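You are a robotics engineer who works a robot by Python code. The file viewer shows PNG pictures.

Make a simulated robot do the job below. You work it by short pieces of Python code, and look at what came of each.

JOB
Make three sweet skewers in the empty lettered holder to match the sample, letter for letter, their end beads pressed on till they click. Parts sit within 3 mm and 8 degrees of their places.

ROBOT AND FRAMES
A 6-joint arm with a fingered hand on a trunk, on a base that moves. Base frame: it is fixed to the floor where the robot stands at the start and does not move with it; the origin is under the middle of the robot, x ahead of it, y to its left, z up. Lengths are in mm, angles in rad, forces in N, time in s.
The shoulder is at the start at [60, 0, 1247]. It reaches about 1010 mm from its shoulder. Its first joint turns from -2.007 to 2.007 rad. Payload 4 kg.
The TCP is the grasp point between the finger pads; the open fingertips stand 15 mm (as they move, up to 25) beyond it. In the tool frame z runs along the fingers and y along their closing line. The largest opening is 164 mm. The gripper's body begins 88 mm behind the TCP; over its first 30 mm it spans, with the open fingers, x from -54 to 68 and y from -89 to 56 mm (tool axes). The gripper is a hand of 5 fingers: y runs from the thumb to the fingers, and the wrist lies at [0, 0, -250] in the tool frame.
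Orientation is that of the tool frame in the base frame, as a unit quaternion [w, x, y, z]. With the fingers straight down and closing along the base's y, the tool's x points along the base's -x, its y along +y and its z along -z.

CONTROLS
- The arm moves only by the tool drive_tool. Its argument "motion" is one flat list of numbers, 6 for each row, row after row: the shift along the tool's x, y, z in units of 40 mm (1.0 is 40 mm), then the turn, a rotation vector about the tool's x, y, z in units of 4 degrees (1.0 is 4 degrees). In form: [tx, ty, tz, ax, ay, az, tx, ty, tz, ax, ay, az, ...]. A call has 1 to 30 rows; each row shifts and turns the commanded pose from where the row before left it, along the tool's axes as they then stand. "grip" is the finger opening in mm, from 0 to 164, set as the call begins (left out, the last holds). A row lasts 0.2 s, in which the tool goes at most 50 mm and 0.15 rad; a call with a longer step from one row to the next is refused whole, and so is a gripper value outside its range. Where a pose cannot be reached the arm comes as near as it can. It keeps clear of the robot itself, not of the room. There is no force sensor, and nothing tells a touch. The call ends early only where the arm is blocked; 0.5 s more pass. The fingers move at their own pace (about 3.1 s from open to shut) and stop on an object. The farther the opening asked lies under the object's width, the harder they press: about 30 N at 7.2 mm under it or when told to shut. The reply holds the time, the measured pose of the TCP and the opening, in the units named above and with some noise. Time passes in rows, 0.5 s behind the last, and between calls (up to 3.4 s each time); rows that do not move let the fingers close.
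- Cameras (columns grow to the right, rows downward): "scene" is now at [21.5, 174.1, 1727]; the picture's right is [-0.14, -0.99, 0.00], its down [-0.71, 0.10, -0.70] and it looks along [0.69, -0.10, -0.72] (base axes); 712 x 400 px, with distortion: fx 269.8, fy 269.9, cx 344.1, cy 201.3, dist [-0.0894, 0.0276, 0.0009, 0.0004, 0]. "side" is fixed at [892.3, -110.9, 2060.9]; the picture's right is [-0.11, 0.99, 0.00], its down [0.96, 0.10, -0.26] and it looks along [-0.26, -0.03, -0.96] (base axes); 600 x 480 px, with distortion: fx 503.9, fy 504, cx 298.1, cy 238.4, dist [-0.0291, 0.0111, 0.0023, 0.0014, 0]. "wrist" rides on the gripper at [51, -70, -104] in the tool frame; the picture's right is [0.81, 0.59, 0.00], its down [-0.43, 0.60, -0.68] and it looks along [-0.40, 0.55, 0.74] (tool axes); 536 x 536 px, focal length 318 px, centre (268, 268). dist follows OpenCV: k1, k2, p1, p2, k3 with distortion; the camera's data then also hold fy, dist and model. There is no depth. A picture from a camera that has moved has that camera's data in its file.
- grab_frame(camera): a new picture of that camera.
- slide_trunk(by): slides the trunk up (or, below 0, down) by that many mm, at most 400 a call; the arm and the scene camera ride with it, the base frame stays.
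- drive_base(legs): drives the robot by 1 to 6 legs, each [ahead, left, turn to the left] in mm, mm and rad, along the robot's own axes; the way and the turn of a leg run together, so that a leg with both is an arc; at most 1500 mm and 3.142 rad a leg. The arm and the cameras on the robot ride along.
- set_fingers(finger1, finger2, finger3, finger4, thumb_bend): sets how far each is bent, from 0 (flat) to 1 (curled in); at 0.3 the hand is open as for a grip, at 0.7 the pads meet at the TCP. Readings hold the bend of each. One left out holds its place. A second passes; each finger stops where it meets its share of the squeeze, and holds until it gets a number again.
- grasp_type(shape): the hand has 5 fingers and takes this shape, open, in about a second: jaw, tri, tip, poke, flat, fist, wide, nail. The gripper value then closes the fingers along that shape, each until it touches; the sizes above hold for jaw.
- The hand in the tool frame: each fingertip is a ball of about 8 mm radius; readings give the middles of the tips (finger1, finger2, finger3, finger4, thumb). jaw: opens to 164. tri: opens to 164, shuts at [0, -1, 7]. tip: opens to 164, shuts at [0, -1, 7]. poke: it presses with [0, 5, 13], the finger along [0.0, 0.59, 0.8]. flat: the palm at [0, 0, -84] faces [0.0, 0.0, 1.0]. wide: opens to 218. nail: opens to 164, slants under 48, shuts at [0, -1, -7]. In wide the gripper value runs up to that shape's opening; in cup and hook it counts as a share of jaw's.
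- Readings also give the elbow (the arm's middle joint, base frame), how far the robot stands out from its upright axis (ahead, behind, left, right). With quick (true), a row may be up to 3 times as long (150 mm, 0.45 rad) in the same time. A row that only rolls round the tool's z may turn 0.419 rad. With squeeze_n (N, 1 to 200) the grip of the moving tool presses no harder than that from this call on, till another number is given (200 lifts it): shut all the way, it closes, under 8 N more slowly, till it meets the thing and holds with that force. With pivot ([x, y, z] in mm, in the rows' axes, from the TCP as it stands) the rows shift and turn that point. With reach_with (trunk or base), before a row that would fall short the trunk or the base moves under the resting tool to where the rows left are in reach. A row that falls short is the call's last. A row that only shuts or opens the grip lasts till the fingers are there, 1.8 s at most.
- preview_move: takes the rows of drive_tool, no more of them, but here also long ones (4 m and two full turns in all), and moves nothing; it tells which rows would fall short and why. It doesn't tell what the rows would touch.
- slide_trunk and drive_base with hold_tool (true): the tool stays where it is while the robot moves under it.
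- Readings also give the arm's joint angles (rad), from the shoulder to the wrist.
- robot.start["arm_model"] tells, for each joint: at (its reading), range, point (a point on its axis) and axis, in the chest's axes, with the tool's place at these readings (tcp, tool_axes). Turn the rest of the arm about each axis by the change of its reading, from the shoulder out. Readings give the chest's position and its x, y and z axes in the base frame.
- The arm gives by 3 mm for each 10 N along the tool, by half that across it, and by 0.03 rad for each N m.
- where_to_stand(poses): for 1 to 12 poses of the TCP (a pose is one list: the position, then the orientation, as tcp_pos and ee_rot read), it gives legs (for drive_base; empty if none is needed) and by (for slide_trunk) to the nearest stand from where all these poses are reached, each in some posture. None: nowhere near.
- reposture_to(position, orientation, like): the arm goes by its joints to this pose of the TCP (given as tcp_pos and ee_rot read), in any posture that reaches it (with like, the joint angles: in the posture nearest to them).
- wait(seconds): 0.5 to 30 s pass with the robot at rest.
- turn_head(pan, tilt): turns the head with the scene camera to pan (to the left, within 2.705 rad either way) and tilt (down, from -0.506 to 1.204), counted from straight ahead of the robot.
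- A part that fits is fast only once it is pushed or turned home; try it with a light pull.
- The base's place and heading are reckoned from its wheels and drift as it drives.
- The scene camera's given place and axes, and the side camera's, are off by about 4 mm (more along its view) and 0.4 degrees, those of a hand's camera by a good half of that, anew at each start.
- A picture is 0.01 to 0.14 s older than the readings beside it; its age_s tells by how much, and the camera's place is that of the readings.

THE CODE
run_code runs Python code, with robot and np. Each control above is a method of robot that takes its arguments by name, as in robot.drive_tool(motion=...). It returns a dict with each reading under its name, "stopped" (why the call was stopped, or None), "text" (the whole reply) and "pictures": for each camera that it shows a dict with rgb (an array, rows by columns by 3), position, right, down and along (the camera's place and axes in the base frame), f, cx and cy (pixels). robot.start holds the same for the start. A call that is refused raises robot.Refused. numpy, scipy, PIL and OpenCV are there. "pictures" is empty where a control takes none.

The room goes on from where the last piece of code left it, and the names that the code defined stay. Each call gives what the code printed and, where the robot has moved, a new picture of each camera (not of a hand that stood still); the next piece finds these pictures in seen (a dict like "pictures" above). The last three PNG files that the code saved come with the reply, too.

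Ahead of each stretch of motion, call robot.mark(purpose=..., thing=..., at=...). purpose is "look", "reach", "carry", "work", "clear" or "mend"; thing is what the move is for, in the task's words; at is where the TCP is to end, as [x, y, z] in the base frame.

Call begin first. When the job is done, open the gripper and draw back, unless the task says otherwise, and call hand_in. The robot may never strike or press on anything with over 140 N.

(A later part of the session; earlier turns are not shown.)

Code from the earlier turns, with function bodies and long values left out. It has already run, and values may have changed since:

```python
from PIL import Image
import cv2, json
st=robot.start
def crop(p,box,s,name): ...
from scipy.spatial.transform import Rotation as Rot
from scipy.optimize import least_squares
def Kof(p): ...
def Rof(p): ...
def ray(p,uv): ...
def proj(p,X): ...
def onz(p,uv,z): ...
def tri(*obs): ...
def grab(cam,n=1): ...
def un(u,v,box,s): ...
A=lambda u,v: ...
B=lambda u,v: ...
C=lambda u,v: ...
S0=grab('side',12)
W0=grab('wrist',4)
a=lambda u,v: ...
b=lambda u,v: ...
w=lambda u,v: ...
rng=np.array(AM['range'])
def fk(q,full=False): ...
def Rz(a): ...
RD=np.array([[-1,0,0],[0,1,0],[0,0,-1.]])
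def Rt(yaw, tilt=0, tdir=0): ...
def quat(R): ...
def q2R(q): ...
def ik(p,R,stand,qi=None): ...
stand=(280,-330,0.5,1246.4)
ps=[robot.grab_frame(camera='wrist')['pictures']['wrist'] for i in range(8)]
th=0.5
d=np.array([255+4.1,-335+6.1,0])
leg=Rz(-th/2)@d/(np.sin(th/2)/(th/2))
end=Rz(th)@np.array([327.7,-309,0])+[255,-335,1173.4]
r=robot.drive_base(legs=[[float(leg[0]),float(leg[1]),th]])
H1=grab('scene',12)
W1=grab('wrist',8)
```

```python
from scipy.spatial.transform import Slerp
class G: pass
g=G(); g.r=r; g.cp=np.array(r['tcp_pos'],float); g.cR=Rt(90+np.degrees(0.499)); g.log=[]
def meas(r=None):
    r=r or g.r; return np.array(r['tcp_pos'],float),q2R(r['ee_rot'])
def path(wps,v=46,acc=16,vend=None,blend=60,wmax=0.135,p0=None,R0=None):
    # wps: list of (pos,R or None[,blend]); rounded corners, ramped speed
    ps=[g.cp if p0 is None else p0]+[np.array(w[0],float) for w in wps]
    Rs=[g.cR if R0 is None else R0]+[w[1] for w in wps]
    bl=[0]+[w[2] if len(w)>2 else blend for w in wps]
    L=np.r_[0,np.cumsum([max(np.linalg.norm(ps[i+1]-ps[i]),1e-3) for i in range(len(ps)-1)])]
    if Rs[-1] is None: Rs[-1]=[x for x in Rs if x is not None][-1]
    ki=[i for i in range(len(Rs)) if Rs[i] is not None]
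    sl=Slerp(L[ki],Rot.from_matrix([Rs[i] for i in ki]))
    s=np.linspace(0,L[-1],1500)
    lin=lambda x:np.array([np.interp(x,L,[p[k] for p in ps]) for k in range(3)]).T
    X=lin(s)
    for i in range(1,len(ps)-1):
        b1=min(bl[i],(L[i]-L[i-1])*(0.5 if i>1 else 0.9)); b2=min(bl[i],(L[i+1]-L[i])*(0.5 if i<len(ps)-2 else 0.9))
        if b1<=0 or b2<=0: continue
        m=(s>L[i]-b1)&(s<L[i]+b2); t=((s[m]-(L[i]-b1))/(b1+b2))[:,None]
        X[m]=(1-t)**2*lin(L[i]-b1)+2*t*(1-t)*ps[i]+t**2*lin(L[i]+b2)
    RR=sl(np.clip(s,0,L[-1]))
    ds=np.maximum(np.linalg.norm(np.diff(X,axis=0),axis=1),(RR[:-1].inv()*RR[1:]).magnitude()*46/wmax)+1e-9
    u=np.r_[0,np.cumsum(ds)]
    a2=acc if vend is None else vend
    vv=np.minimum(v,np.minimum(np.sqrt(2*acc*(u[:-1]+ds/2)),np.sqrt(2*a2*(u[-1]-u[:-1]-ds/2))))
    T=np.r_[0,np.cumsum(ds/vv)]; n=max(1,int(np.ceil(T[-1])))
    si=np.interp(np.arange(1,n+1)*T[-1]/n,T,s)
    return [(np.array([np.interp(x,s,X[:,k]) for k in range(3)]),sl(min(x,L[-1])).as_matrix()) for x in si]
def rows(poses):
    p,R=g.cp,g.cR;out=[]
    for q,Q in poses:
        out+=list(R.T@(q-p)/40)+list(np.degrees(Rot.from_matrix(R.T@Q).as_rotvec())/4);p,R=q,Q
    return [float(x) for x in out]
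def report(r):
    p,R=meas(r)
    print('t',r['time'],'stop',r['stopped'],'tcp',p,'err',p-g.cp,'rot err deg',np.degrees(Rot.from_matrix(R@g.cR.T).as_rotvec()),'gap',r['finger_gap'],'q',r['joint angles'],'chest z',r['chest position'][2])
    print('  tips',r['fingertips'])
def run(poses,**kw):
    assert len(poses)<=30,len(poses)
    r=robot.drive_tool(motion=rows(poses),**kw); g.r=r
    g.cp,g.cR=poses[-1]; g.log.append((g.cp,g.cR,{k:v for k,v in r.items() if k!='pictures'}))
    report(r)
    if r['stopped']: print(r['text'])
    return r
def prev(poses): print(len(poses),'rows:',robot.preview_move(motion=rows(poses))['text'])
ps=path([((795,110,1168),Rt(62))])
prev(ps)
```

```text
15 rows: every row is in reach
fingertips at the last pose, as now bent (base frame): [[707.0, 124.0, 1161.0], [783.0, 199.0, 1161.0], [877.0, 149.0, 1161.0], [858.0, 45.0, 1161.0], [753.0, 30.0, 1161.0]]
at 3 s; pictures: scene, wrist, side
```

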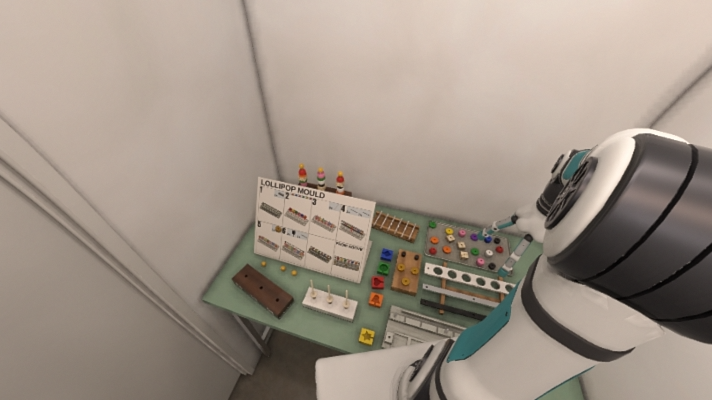

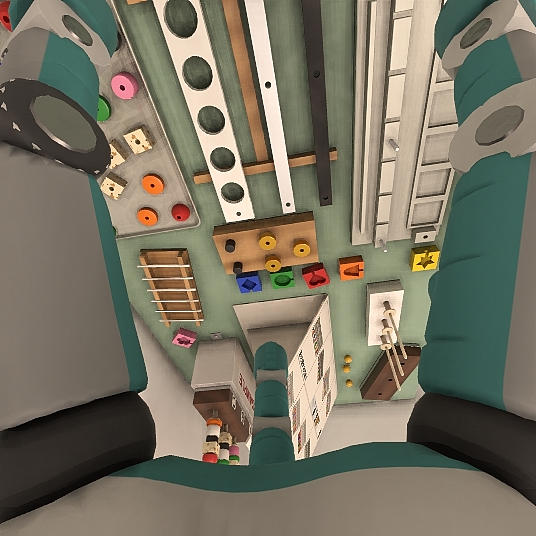

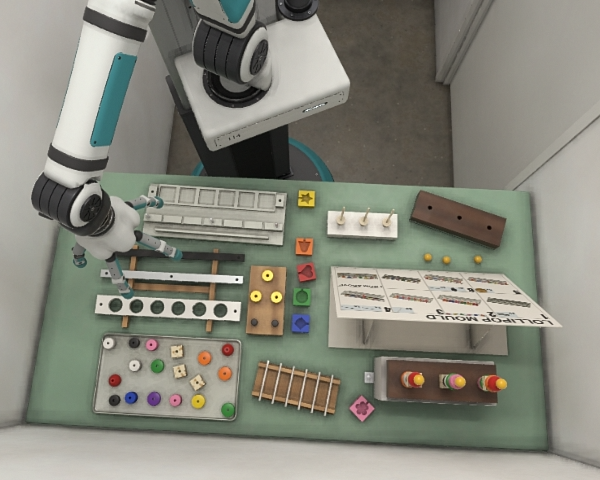

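```python
robot.mark(purpose='look',thing="the sample's letters",at=[795,110,1168])
r=run(ps)
W2=grab('wrist',6); S2=grab('side',4)
print({a:b for a,b in W2.items() if a!='rgb'})
Image.fromarray(cv2.resize(np.ascontiguousarray(W2['rgb'][100:380,130:430][::-1,::-1]),None,fx=4.5,fy=4.5,interpolation=cv2.INTER_CUBIC)).save('a.png')
```

```text
t 6.8 stop None tcp [ 796.6  108.8 1168.2] err [ 1.6 -1.2  0.2] rot err deg [-0.14  0.39  0.09] gap 163.9 q [-0.192, 0.621, 0.0, 1.272, 0.002, 1.248, -0.393] chest z 1247.1
  tips [[84.4, -27.5, 6.2], [53.1, 72.6, 7.4], [-52.8, 73.1, 7.4], [-85.3, -28.1, 7.0], [0.1, -90.0, 6.8]]
{'position': array([ 720. ,   70.6, 1272.8]), 'right': array([-0.44,  0.9 ,  0.  ]), 'down': array([0.66, 0.32, 0.67]), 'along': array([ 0.61,  0.3 , -0.74]), 'f': 317.5, 'cx': 268.0, 'cy': 268.0, 'age_s': 0.086}
at 7 s; pictures: scene, wrist, side, a.png
```

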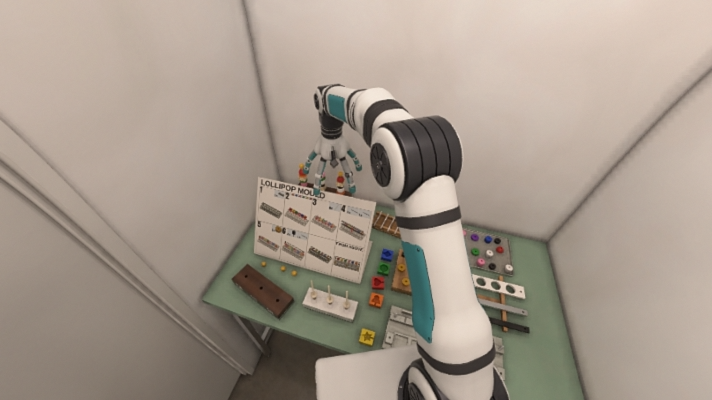

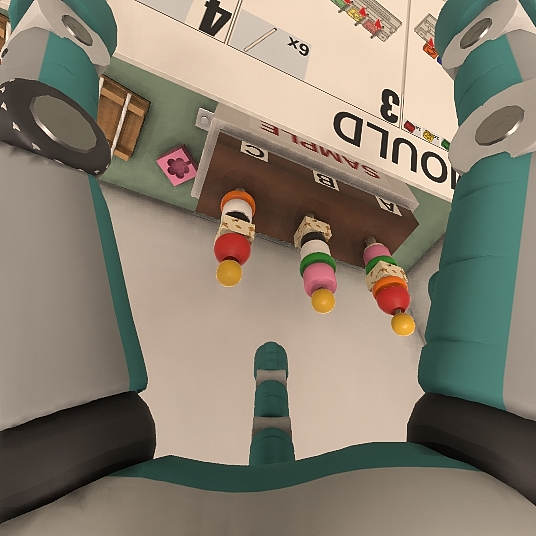

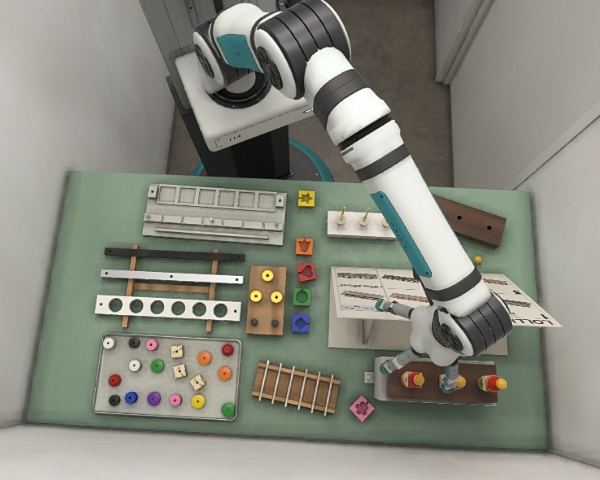

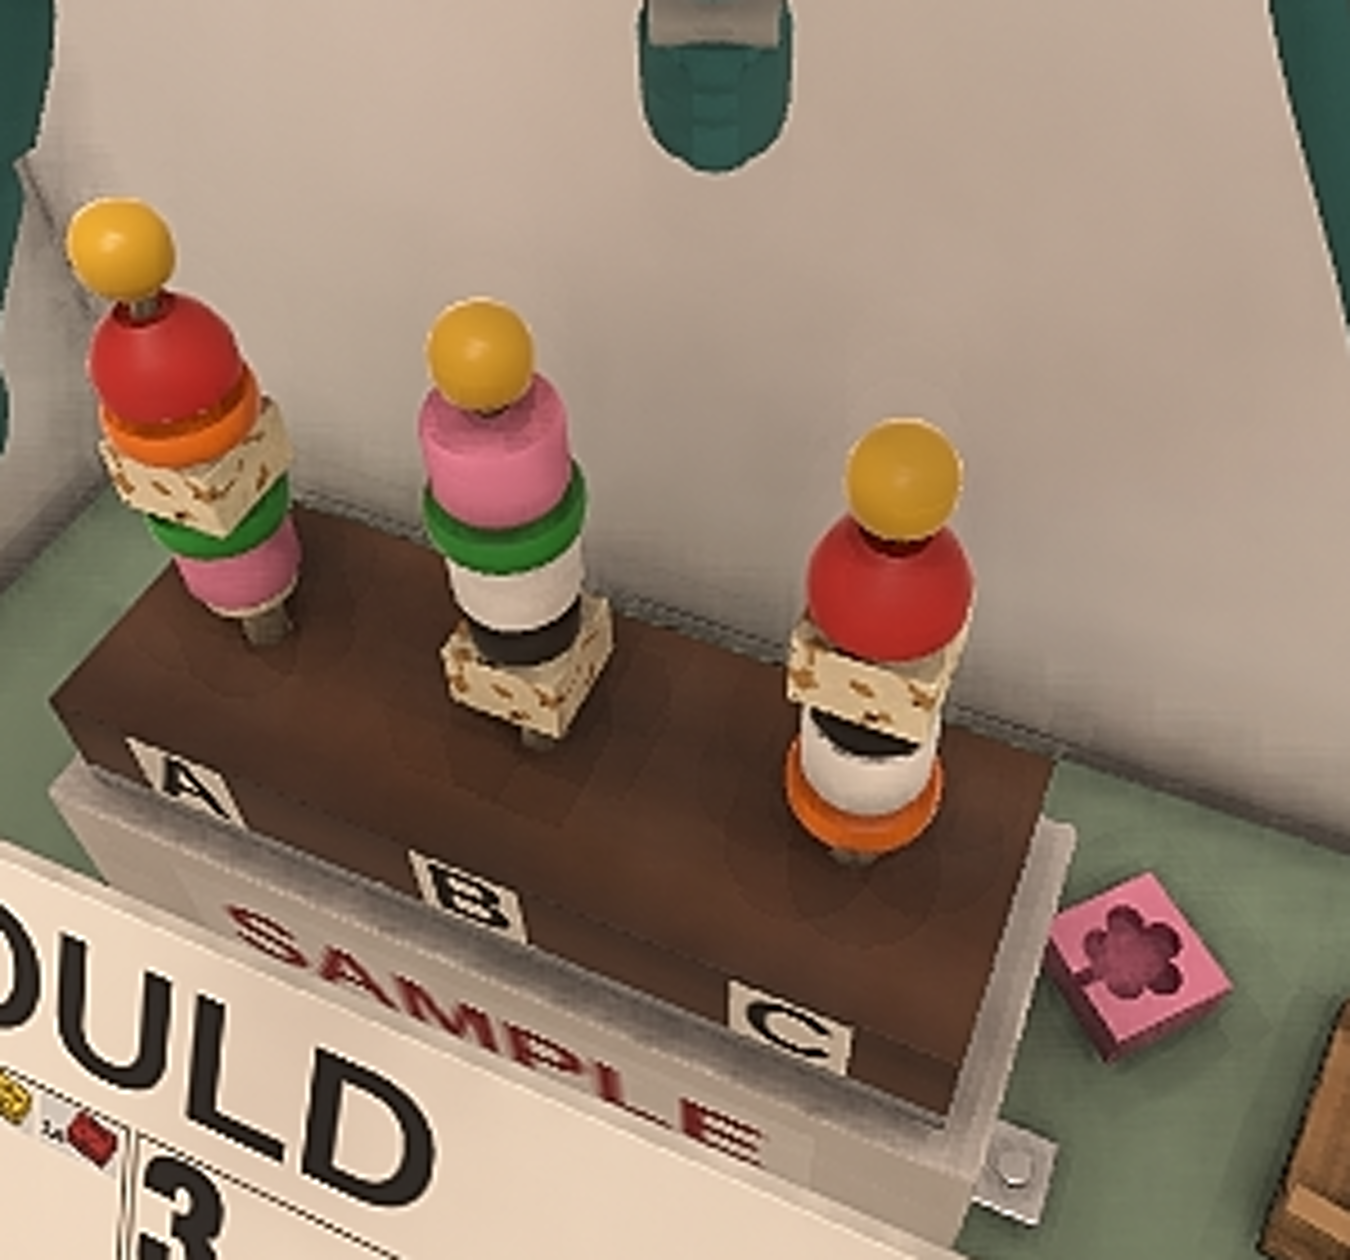

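```python
crop(W1,(90,40,230,250),6,'a.png')
crop(S0,(85,325,250,430),9,'b.png')
Image.fromarray(cv2.resize(np.ascontiguousarray(W2['rgb'][180:345,205:425][::-1,::-1]),None,fx=7,fy=7,interpolation=cv2.INTER_CUBIC)).save('c.png')
```

```text
at 7 s; pictures: a.png, b.png, c.png
```

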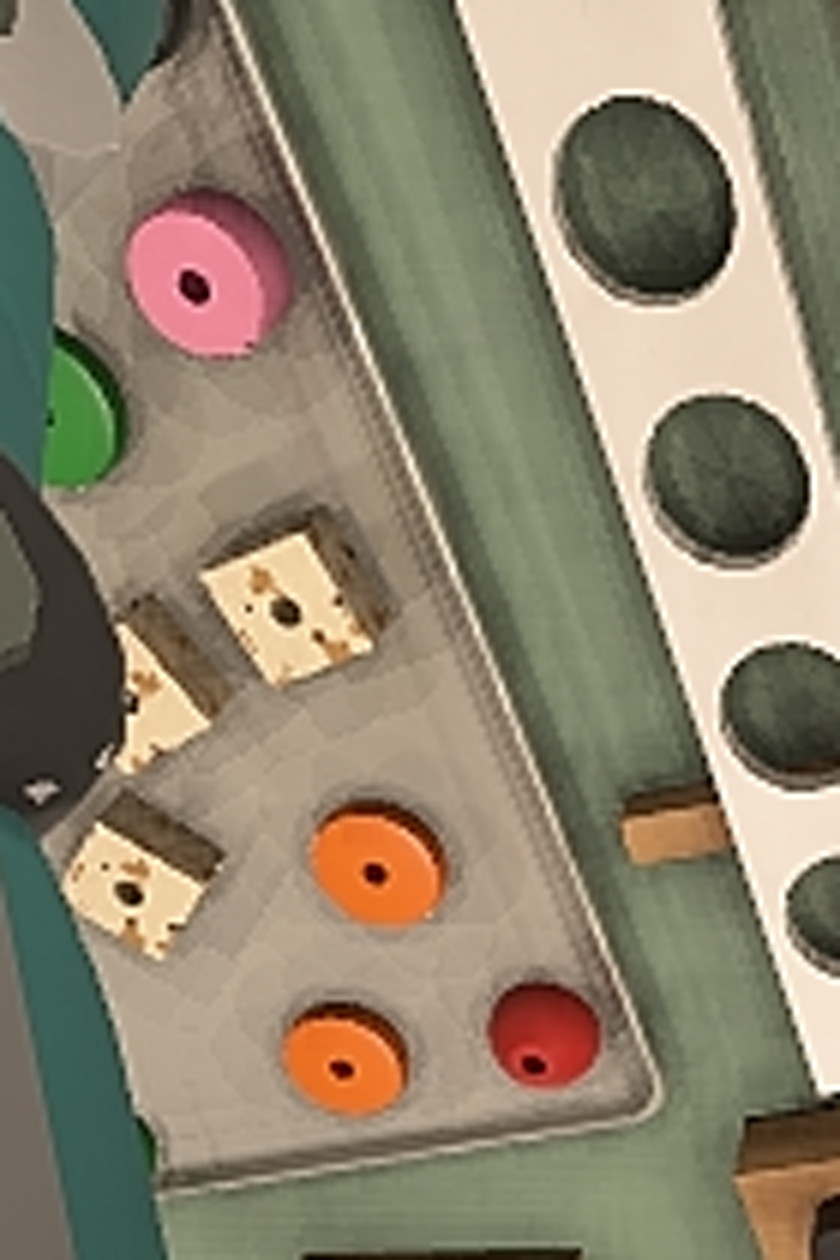

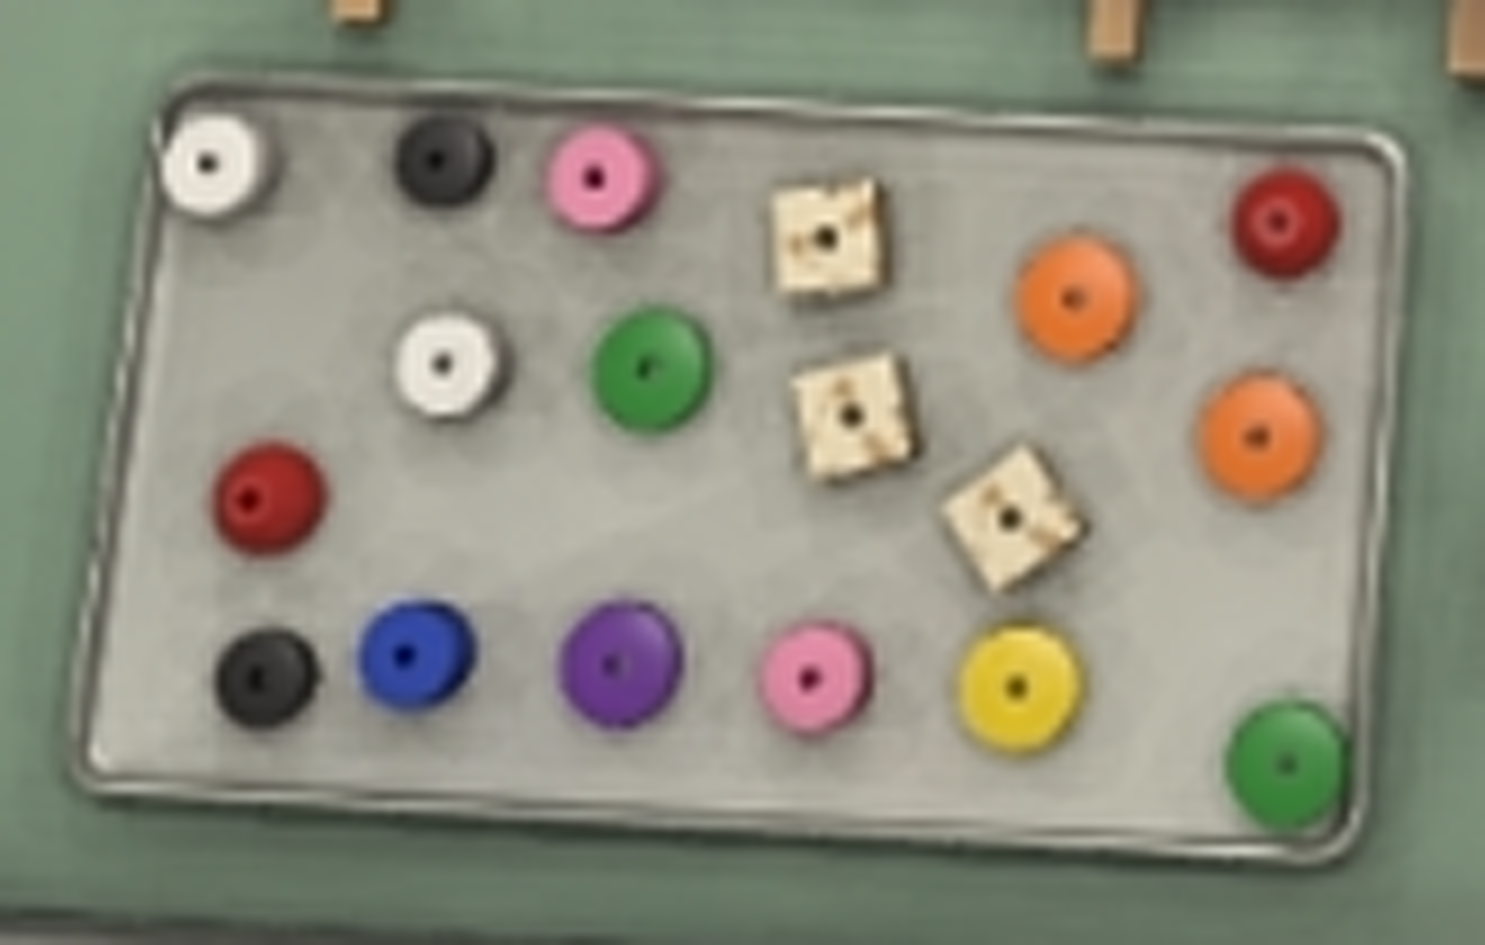

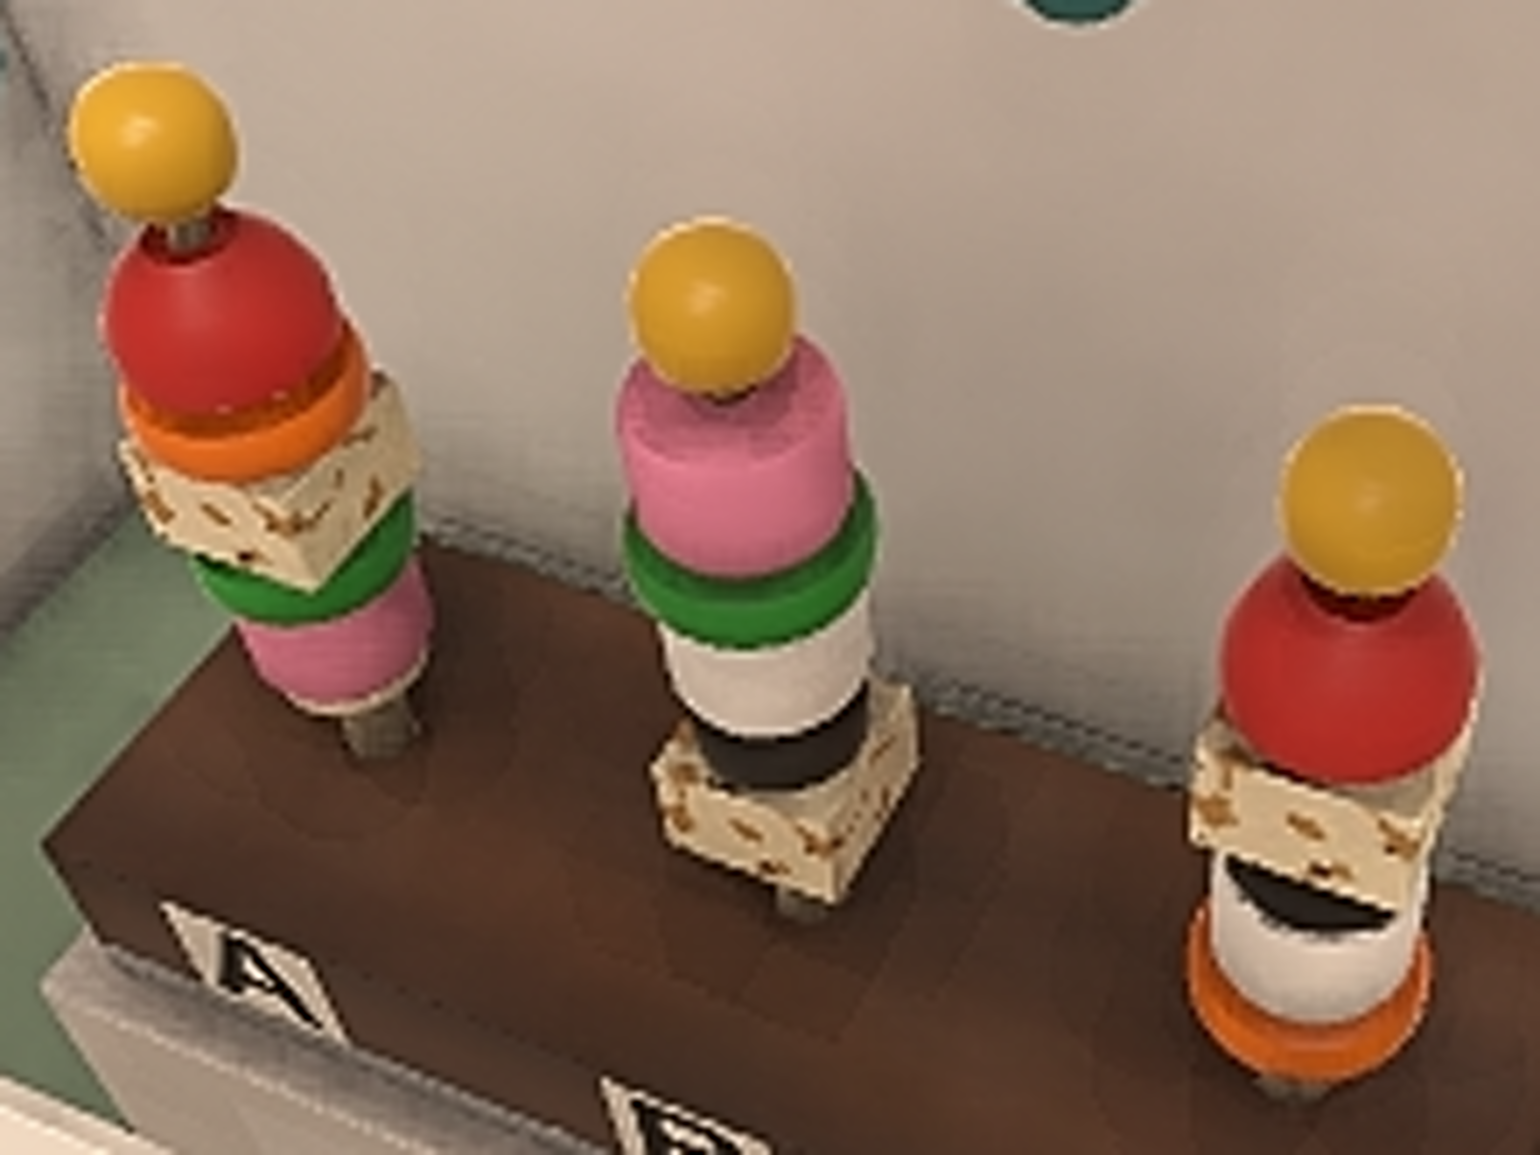

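```python
np.set_printoptions(precision=3,suppress=True)
r1={'tcp_pos':[690.0,-440.0,1173.0],'ee_rot':[0.0,-0.247,0.969,0.0]}
for Wp,rr in [(W0,st),(W1,r1),(W2,g.r)]:
    p,R=meas(rr); print(R.T@(Wp['position']-p)); print(Rof(Wp)@R)
print(g.r['text'])
stand=(256.5,-326.2,0.499,1247.3)
def fkw(r):
    p,R=fk(np.array(r['joint angles'])); C=np.array(r['chest axes']).T
    return C@p+r['chest position'],C@R
print(fkw(g.r)[0], g.r['tcp_pos'], fkw(st)[0])
print(g.r['pictures']['wrist']['position'],W2['position'])
```

```text
[  50.1    -70.291 -104.641]
[[ 0.809  0.588  0.001]
 [-0.432  0.596 -0.677]
 [-0.399  0.547  0.736]]
[  50.187  -71.158 -105.5  ]
[[ 0.809  0.587  0.001]
 [-0.432  0.596 -0.678]
 [-0.398  0.548  0.735]]
[  50.322  -70.164 -103.984]
[[ 0.807  0.59  -0.   ]
 [-0.433  0.592 -0.679]
 [-0.401  0.548  0.734]]
time: 6.8
tcp_pos: [796.6, 108.8, 1168.2]
ee_rot: [-0.003, 0.241, 0.97, -0.002]
finger_gap: 163.9
shape: jaw
bend: [0.3, 0.3, 0.3, 0.3, 0.3]
fingertips: [[84.4, -27.5, 6.2], [53.1, 72.6, 7.4], [-52.8, 73.1, 7.4], [-85.3, -28.1, 7.0], [0.1, -90.0, 6.8]]
joint angles: [-0.192, 0.621, 0.0, 1.272, 0.002, 1.248, -0.393]
elbow: [492.4, -146.7, 1511.6]
joints allow a turn about the tool's z of: [3.316, -2.618]
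trunk travel left (down, up): [-775.0, 215.0]
robot x, y, heading: [254.8, -326.6, 0.497]
stands out: [782.0, 339.0, 308.0, 308.0]
chest position: [256.2, -323.3, 1247.1]
chest axes: [[0.878, 0.4787, -0.0018], [-0.4787, 0.878, -0.0012], [0.001, 0.002, 1.0]]
head pan, tilt: [-0.14, 0.799]
[ 795.681  108.787 1169.525] [796.6, 108.8, 1168.2] [ 327.035 -309.351 1173.101]
Traceback (most recent call last):
  File "code11", line 12, in <module>
    print(g.r['pictures']['wrist']['position'],W2['position'])
          ~~~~~~~~~~~~~~~^^^^^^^^^
KeyError: 'wrist'
at 7 s; pictures: none, as the robot has not moved
```

```python
def up(p,box,s,name,flip=False,marks=None):
    x0,y0,x1,y1=box
    c=cv2.resize(np.ascontiguousarray(p['rgb'][y0:y1,x0:x1]),None,fx=s,fy=s,interpolation=cv2.INTER_CUBIC)
    if marks is not None:
        for u,v in np.atleast_2d(marks):
            cv2.drawMarker(c,(int(round((u-x0+.5)*s-.5)),int(round((v-y0+.5)*s-.5))),(255,0,255),cv2.MARKER_CROSS,12,1)
    Image.fromarray(c).save(name)
YS=57
ps=path([((620,80,1168),None,90),((515,61,1050),Rt(YS))])
robot.mark(purpose='reach',thing='stick for A',at=[515,61,950])
r=run(ps,grip=34)
W3=grab('wrist',4); S3=grab('side',4)
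print(W3['position'])
up(W3,(0,0,536,536),2.5,'a.png')
```

```text
t 9.2 stop None tcp [ 514.7   58.8 1051.2] err [-0.3 -2.2  1.2] rot err deg [-0.22   0.065  0.48 ] gap 40.5 q [-0.546, 0.225, 0.0, 2.203, -0.002, 0.714, 0.044] chest z 1247.1
  tips [[24.7, -7.4, 7.5], [14.9, 21.1, 6.4], [-14.6, 21.1, 7.4], [-24.5, -8.2, 6.7], [0.6, -30.5, 7.4]]
[ 433.4   26.8 1156. ]
at 9 s; pictures: scene, wrist, side, a.png
```

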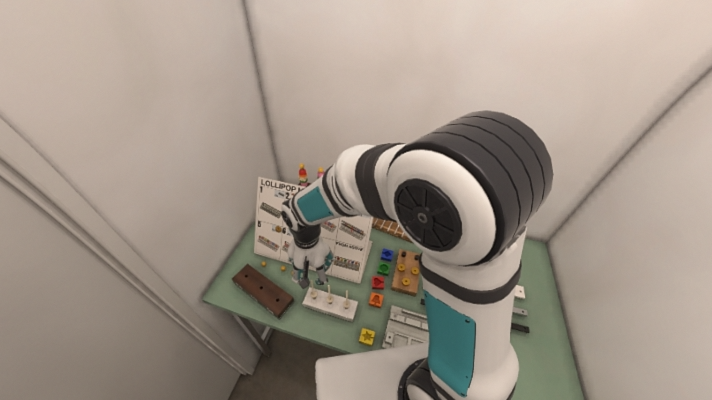

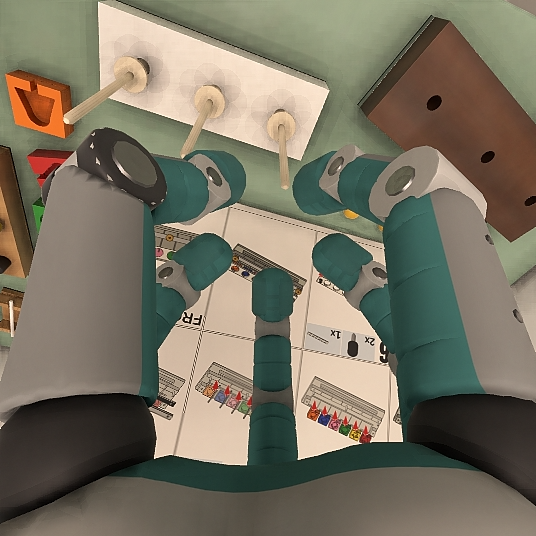

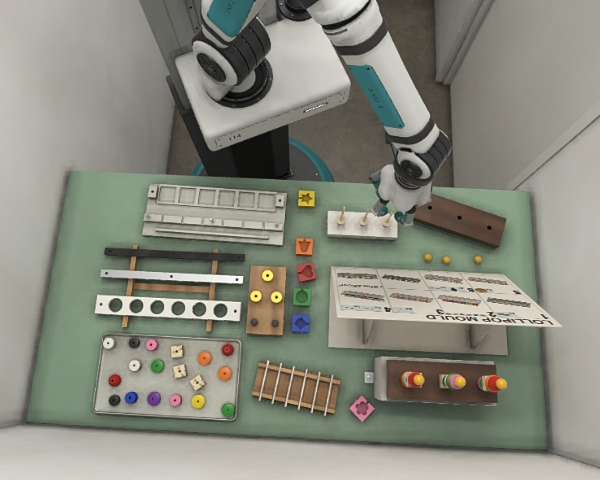

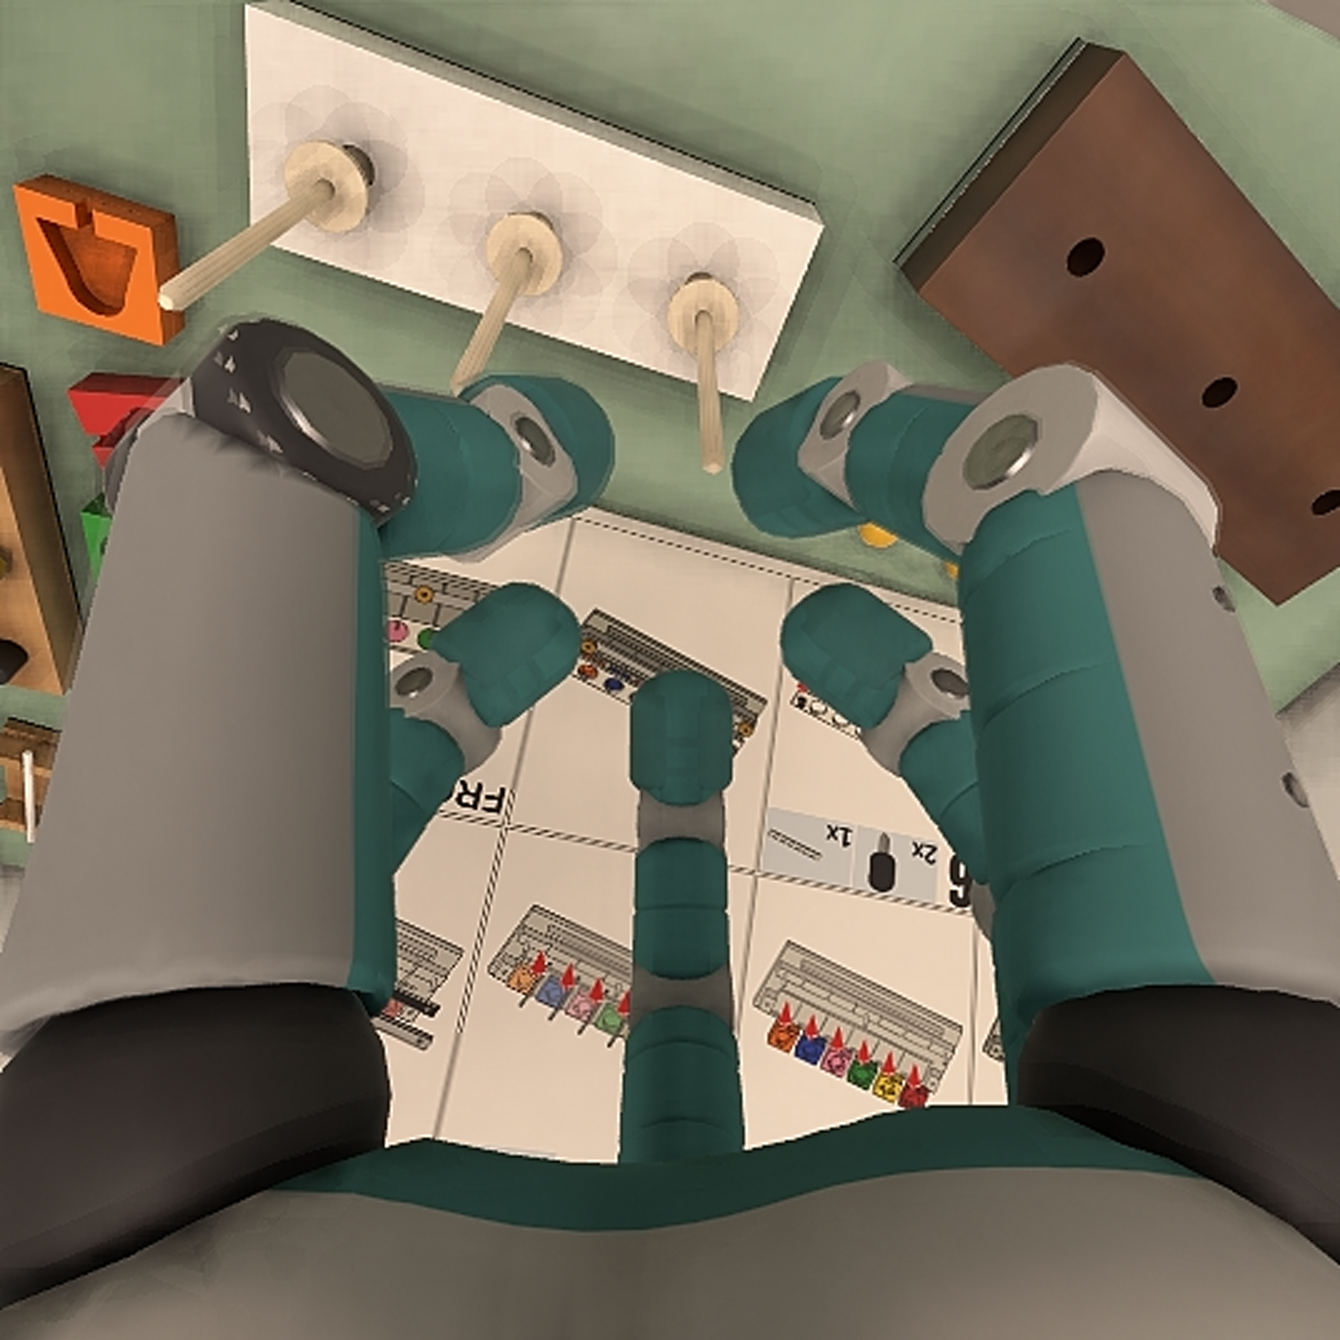

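```python
W3=grab('wrist',4); print(W3['position'], Rof(W3)[2])
CAMP=np.array([51,-70,-104.]); CAMP=np.array([50.2,-70.3,-104.5])
CAMR=np.array([[0.809,0.5878,0],[-0.4325,0.5953,-0.677],[-0.398,0.5478,0.7358]])
U,_,Vt=np.linalg.svd(CAMR);CAMR=U@Vt
def toolcam(p):
    return dict(position=CAMP,right=CAMR[0],down=CAMR[1],along=CAMR[2],f=p['f'],cx=p['cx'],cy=p['cy'],rgb=p['rgb'])
def overlay(p,box,s,name,curves=(),marks=()):
    x0,y0,x1,y1=box
    c=cv2.resize(np.ascontiguousarray(p['rgb'][y0:y1,x0:x1]),None,fx=s,fy=s,interpolation=cv2.INTER_CUBIC)
    f=lambda uv:np.round(((np.atleast_2d(uv)-[x0,y0]+.5)*s-.5)*16).astype(np.int32)
    for cu in curves: cv2.polylines(c,[f(cu)],False,(255,0,255),1,cv2.LINE_AA,4)
    for m in marks:
        q=f(m)[0]//16; cv2.drawMarker(c,(int(q[0]),int(q[1])),(0,255,255),cv2.MARKER_CROSS,12,1)
    Image.fromarray(c).save(name)
TH=np.linspace(0,2*np.pi,60)
def ball(p,X,r):
    X=np.array(X,float);d=X-p['position'];D=np.linalg.norm(d);d/=D
    e1=np.cross(d,[0.3,0.5,0.1]);e1/=np.linalg.norm(e1);e2=np.cross(d,e1)
    rr=r*D/np.sqrt(D*D-r*r)
    return proj(p,X+rr*(np.outer(np.cos(TH),e1)+np.outer(np.sin(TH),e2)))
def circ(p,X,r): return proj(p,np.array(X,float)+r*np.c_[np.cos(TH),np.sin(TH),0*TH])
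tc=toolcam(W3)
def tipsat(gap): 
    r=gap/2+8; return [np.array([r*np.sin(a),-r*np.cos(a),7]) for a in np.radians([72,144,216,288,0])]
overlay(W3,(160,90,380,330),6,'a.png',[ball(tc,t,8) for t in tipsat(34)],[proj(tc,[0,0,7])])
up(W3,(50,30,310,200),6,'b.png')
```

```text
[ 433.4   26.8 1156. ] [ 0.63   0.245 -0.737]
at 9 s; pictures: a.png, b.png
```

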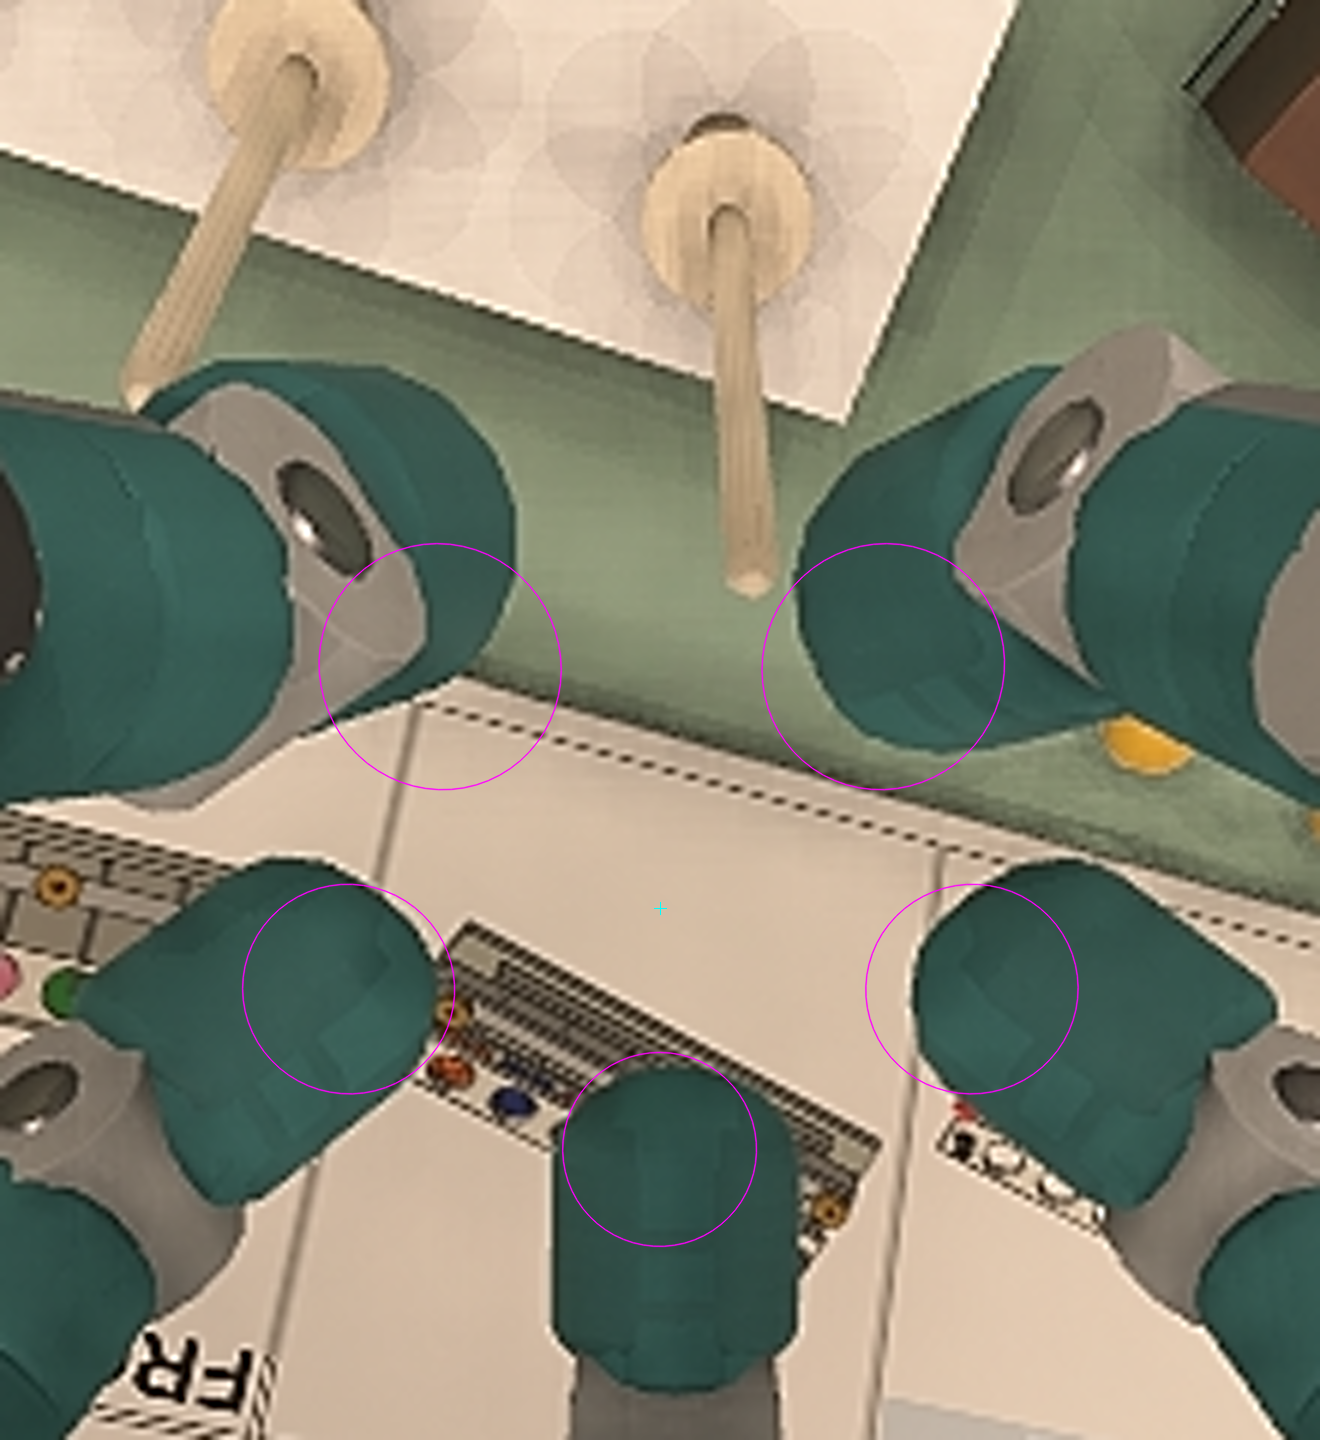

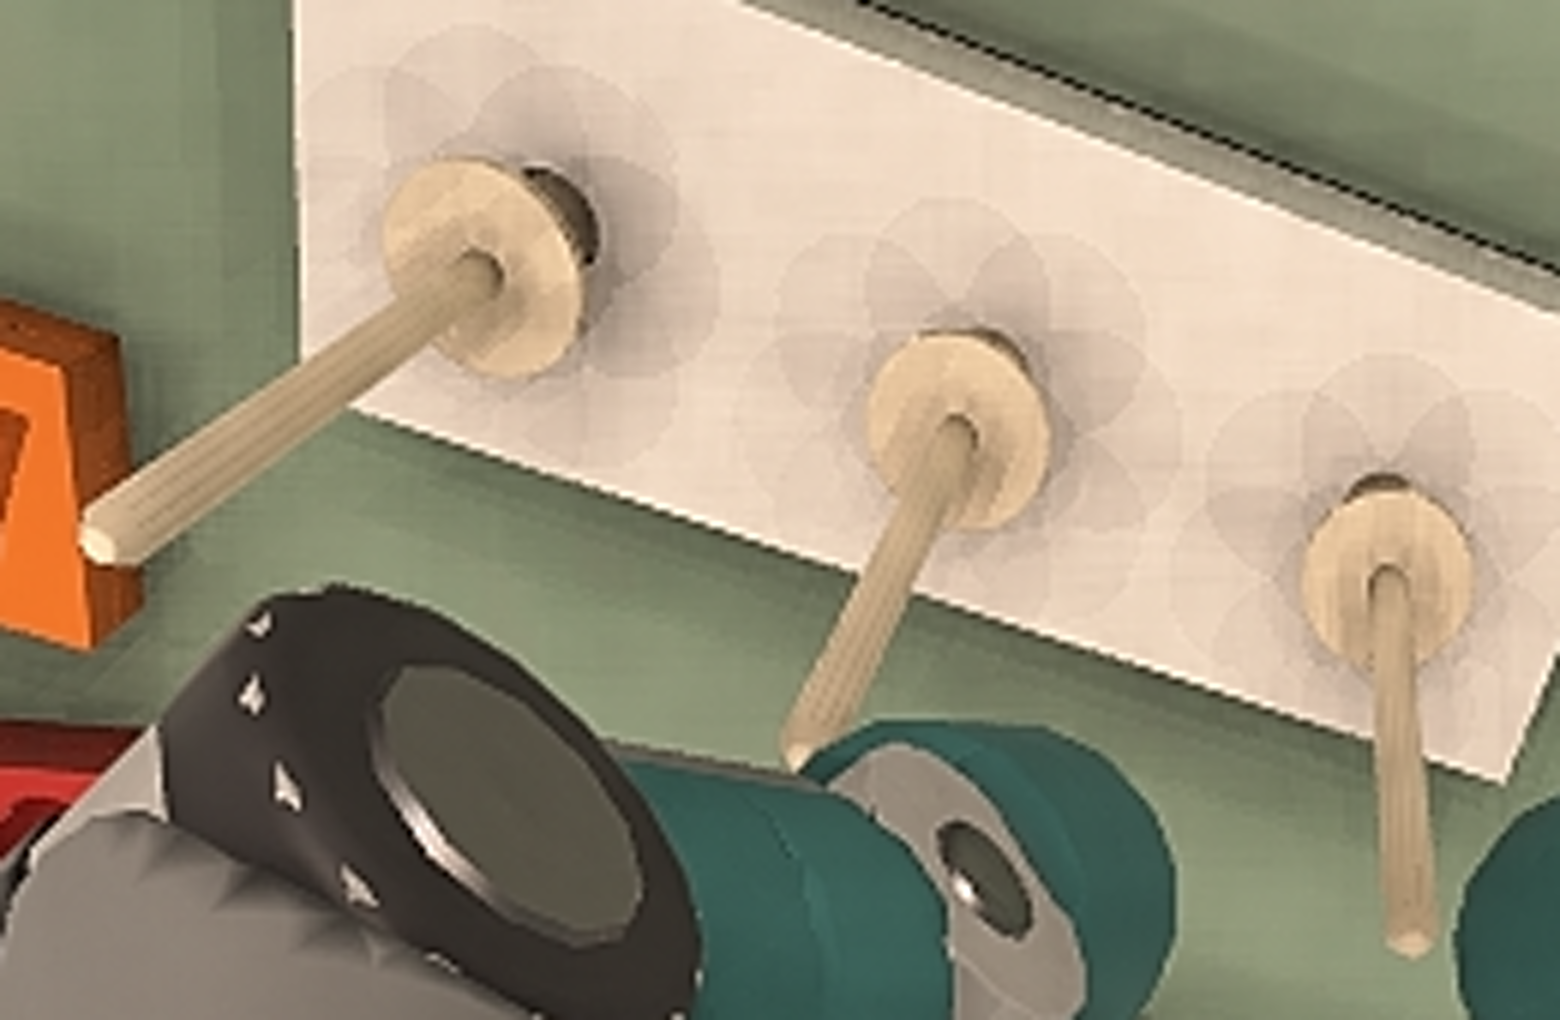

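```python
def blob(p,uv,rad,dark=True,ch=None,frac=0.5):
    im=p['rgb'].astype(float); gI=im.mean(2) if ch is None else im@np.array(ch,float)
    if not dark: gI=-gI
    u,v=uv
    for it in range(4):
        yy,xx=np.mgrid[int(v-rad-2):int(v+rad+3),int(u-rad-2):int(u+rad+3)]
        yy=np.clip(yy,0,im.shape[0]-1);xx=np.clip(xx,0,im.shape[1]-1)
        d=np.hypot(xx-u,yy-v); val=gI[yy,xx]
        bg=np.median(val[(d>rad-1)&(d<=rad+1)]); lo=np.percentile(val[d<rad*0.6],10)
        w_=np.clip(((bg-val)/(bg-lo+1e-6)-frac)*2+0.5,0,1)*(d<=rad)
        u,v=(w_*xx).sum()/w_.sum(),(w_*yy).sum()/w_.sum()
    return np.array([u,v])
obs={}
def add(n,p,uv): obs.setdefault(n,[]).append((p,np.array(uv,float)))
c3=lambda u,v:un(u,v,(50,30),6); d3=lambda u,v:un(u,v,(0,0),2.5); c1=lambda u,v:un(u,v,(330,260),7); t1=lambda u,v:un(u,v,(90,40),6); ts=lambda u,v:un(u,v,(85,325),9); c2=lambda u,v:(424.5-(u+.5)/7,344.5-(v+.5)/7)
for n,s_,w1,w3 in [('hA',C(797,271),c1(348,937),None),('hB',C(678,230),c1(421,840),d3(1219,392)),('hC',C(560,190),c1(507,727),d3(1085,257))]:
    add(n,S0,blob(S0,s_[1],4)); add(n,W1,blob(W1,w1,3.5,ch=[1,0,0]))
    if w3: add(n,W3,blob(W3,w3,12,ch=[1,0,0]))
for n,s_,w1,w3 in [('c1',C(387,250),c1(392,608),c3(1389,581)),('c2',C(295,247),c1(403,498),c3(958,431)),('c3',C(203,243),c1(418,372),c3(481,270)),
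                   ('t1',C(414,198),c1(488,911),c3(1411,942)),('t2',C(315,193),c1(508,804),c3(797,755)),('t3',C(217,189),c1(531,688),c3(97,545))]:
    add(n,W1,w1); add(n,W3,w3)
for n,s_,w1 in [('pink1',ts(594,177),t1(194,287)),('nou1',ts(826,236),t1(286,610)),('nou3',ts(1009,517),t1(129,892)),('orange1',ts(1074,298),t1(375,873)),('orange2',ts(1256,436),t1(343,1069)),('red1',ts(1277,221),t1(533,1064))]:
    add(n,S0,blob(S0,s_,2.5)); add(n,W1,blob(W1,w1,4.5))
for n,s_,w2 in [('sA',C(846,895),c2(153,143)),('sB',C(680,887),c2(712,306)),('sC',C(516,878),c2(1371,500))]:
    add(n,S0,s_[1]); add(n,W2,w2)
for n,s_,w1 in [('b1',C(752,397),c1(134,861)),('b2',C(626,399),c1(116,762)),('b3',C(551,389),c1(126,691))]:
    add(n,S0,s_[1]); add(n,W1,w1)
def corr(p,x):
    q=dict(p);R=Rof(p);R2=Rot.from_rotvec(x[3:6]).as_matrix()@R
    q['position']=p['position']+R.T@x[:3];q['right'],q['down'],q['along']=R2;return q
def bundle(verbose=True):
    names=[n for n in obs if len(obs[n])>1]
    X0=np.array([tri(*obs[n])[0] for n in names])
    views=[]
    for n in names:
        for p,_ in obs[n]:
            if 'dist' not in p and not any(p is v for v in views): views.append(p)
    def cams(x):
        d={id(S0):corr(S0,x[6:12])}
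        for i,v in enumerate(views): d[id(v)]=corr(v,x[:6]+x[12+6*i:18+6*i])
        return d
    k=12+6*len(views)
    def f(x):
        d=cams(x);X=x[k:].reshape(-1,3);res=[x[:3]/2,x[3:6]/0.004,x[6:9]/12,x[9:12]/0.012,(x[12:k].reshape(-1,6)/[.3,.3,.3,.001,.001,.001]).ravel()]
        for i,n in enumerate(names):
            for p,uv in obs[n]: res.append((proj(d[id(p)],X[i])-uv)/0.3)
        return np.concatenate(res)
    s=least_squares(f,np.r_[np.zeros(k),X0.ravel()],x_scale='jac',loss='soft_l1',f_scale=2)
    x=s.x;d=cams(x);X=x[k:].reshape(-1,3);g.he=x[:6];g.sc=x[6:12];g.X=dict(zip(names,X));g.cams=d
    if verbose:
        print('hand-eye',x[:3],np.degrees(x[3:6]),'side',x[6:9],np.degrees(x[9:12]))
        for i,n in enumerate(names): print(n,X[i].round(1),[np.round(proj(d[id(p)],X[i])-uv,1).tolist() for p,uv in obs[n]])
        print(np.c_[x[12:k].reshape(-1,6)[:,:3],np.degrees(x[12:k].reshape(-1,6)[:,3:])])
bundle()
```

```text
hand-eye [0.169 0.331 0.438] [ 0.04  -0.151 -0.017] side [ 3.359 -5.221 -2.377] [ 0.111 -0.114  0.107]
hA [489.3 320.8 885.6] [[0.0, -0.1], [-0.1, -0.0]]
hB [471.6 247.6 885.7] [[0.0, -0.0], [0.0, -0.0], [-0.0, 0.0]]
hC [454.  173.8 886. ] [[-0.1, 0.0], [-0.1, 0.1], [0.0, -0.0]]
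c1 [508.7  67.2 904.6] [[0.0, -0.0], [0.0, 0.0]]
c2 [511.9  11.8 904.4] [[0.3, -0.2], [0.0, 0.1]]
c3 [515.4 -43.5 904.3] [[-0.1, 0.0], [-0.0, -0.0]]
t1 [509.   66.5 998.6] [[0.0, -0.0], [0.0, 0.0]]
t2 [512.4  11.1 998. ] [[-0.1, 0.1], [-0.0, -0.0]]
t3 [515.6 -43.5 998.3] [[-0.1, 0.0], [-0.0, -0.0]]
pink1 [ 856.  -453.7  873.3] [[0.0, -0.0], [-0.0, -0.0]]
nou1 [ 864.6 -392.2  871. ] [[-0.1, 0.1], [0.1, 0.0]]
nou3 [ 927.9 -334.   869.7] [[-0.0, 0.0], [0.0, 0.0]]
orange1 [ 872.  -327.5  863.4] [[0.1, -0.1], [-0.1, -0.0]]
orange2 [ 901.4 -275.1  863.3] [[0.0, -0.0], [-0.0, -0.0]]
red1 [ 847.7 -276.1  872.8] [[-0.0, 0.0], [0.0, 0.0]]
sA [ 861.7  264.7 1109.9] [[-0.1, 0.0], [0.0, 0.0]]
sB [ 866.   189.2 1110. ] [[0.2, -0.1], [-0.1, -0.0]]
sC [ 870.2  113.8 1109.9] [[-0.1, -0.0], [0.0, 0.0]]
b1 [565.  303.9 858.4] [[-0.0, 0.1], [0.1, 0.0]]
b2 [575.2 226.2 859.8] [[-0.0, 0.1], [0.1, 0.0]]
b3 [573.5 180.3 858.7] [[-0.0, 0.0], [0.0, 0.0]]
[[ 0.013 -0.001  0.    -0.004 -0.011  0.001]
 [ 0.004  0.004 -0.001  0.006  0.001 -0.003]
 [-0.013  0.004  0.01   0.     0.002  0.001]]
at 9 s; pictures: none, as the robot has not moved
```

```python
def campose(W):
    R=Rof(W).T@CAMR; return W['position']-R@CAMP,R
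g.he_log=[]
def sync(W=None,n=3):
    W=W or grab('wrist',1)
    p,R=campose(W); pm,Rm=meas()
    g.he_log.append((Rm.T@(W['position']-pm),Rot.from_matrix(Rof(W)@Rm@CAMR.T).as_rotvec()))
    print('  cam-derived tcp',p.round(2),'minus cmd',(p-g.cp).round(2),'rot',np.degrees(Rot.from_matrix(R@g.cR.T).as_rotvec()).round(2))
    g.p,g.R=p,R; return W
def look(n=3):
    for i in range(1): robot.grab_frame(camera='wrist')
    return sync(grab('wrist',n))
sync(W3)
g.cp,g.cR=g.p,g.R
ps=path([((509.3,65.8,1018),Rt(YS),20),((509.3,65.8,948),Rt(YS))],v=35,acc=14)
r=run(ps,grip=24)
W4=look()
overlay(W4,(130,130,410,410),5,'a.png',[ball(toolcam(W4),t,8) for t in r['fingertips']],[proj(toolcam(W4),[0,0,z]) for z in (-50,-25,7,43.5)])
```

```text
cam-derived tcp [ 513.53   58.66 1051.37] minus cmd [-1.47 -2.34  1.37] rot [-0.19  0.01  0.42]
t 10.8 stop None tcp [511.5  67.8 948. ] err [2.2 2.  0. ] rot err deg [ 0.098  0.33  -0.245] gap 23.2 q [-0.559, 0.48, 0.0, 2.192, 0.012, 0.468, 0.054] chest z 1247.1
  tips [[19.5, -6.2, 6.6], [11.8, 15.6, 6.1], [-10.9, 15.9, 6.3], [-18.2, -5.6, 6.5], [-0.1, -19.8, 7.4]]
  cam-derived tcp [511.13  65.48 946.89] minus cmd [ 1.83 -0.32 -1.11] rot [ 0.1   0.19 -0.16]
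at 11 s; pictures: scene, wrist, side, a.png
```

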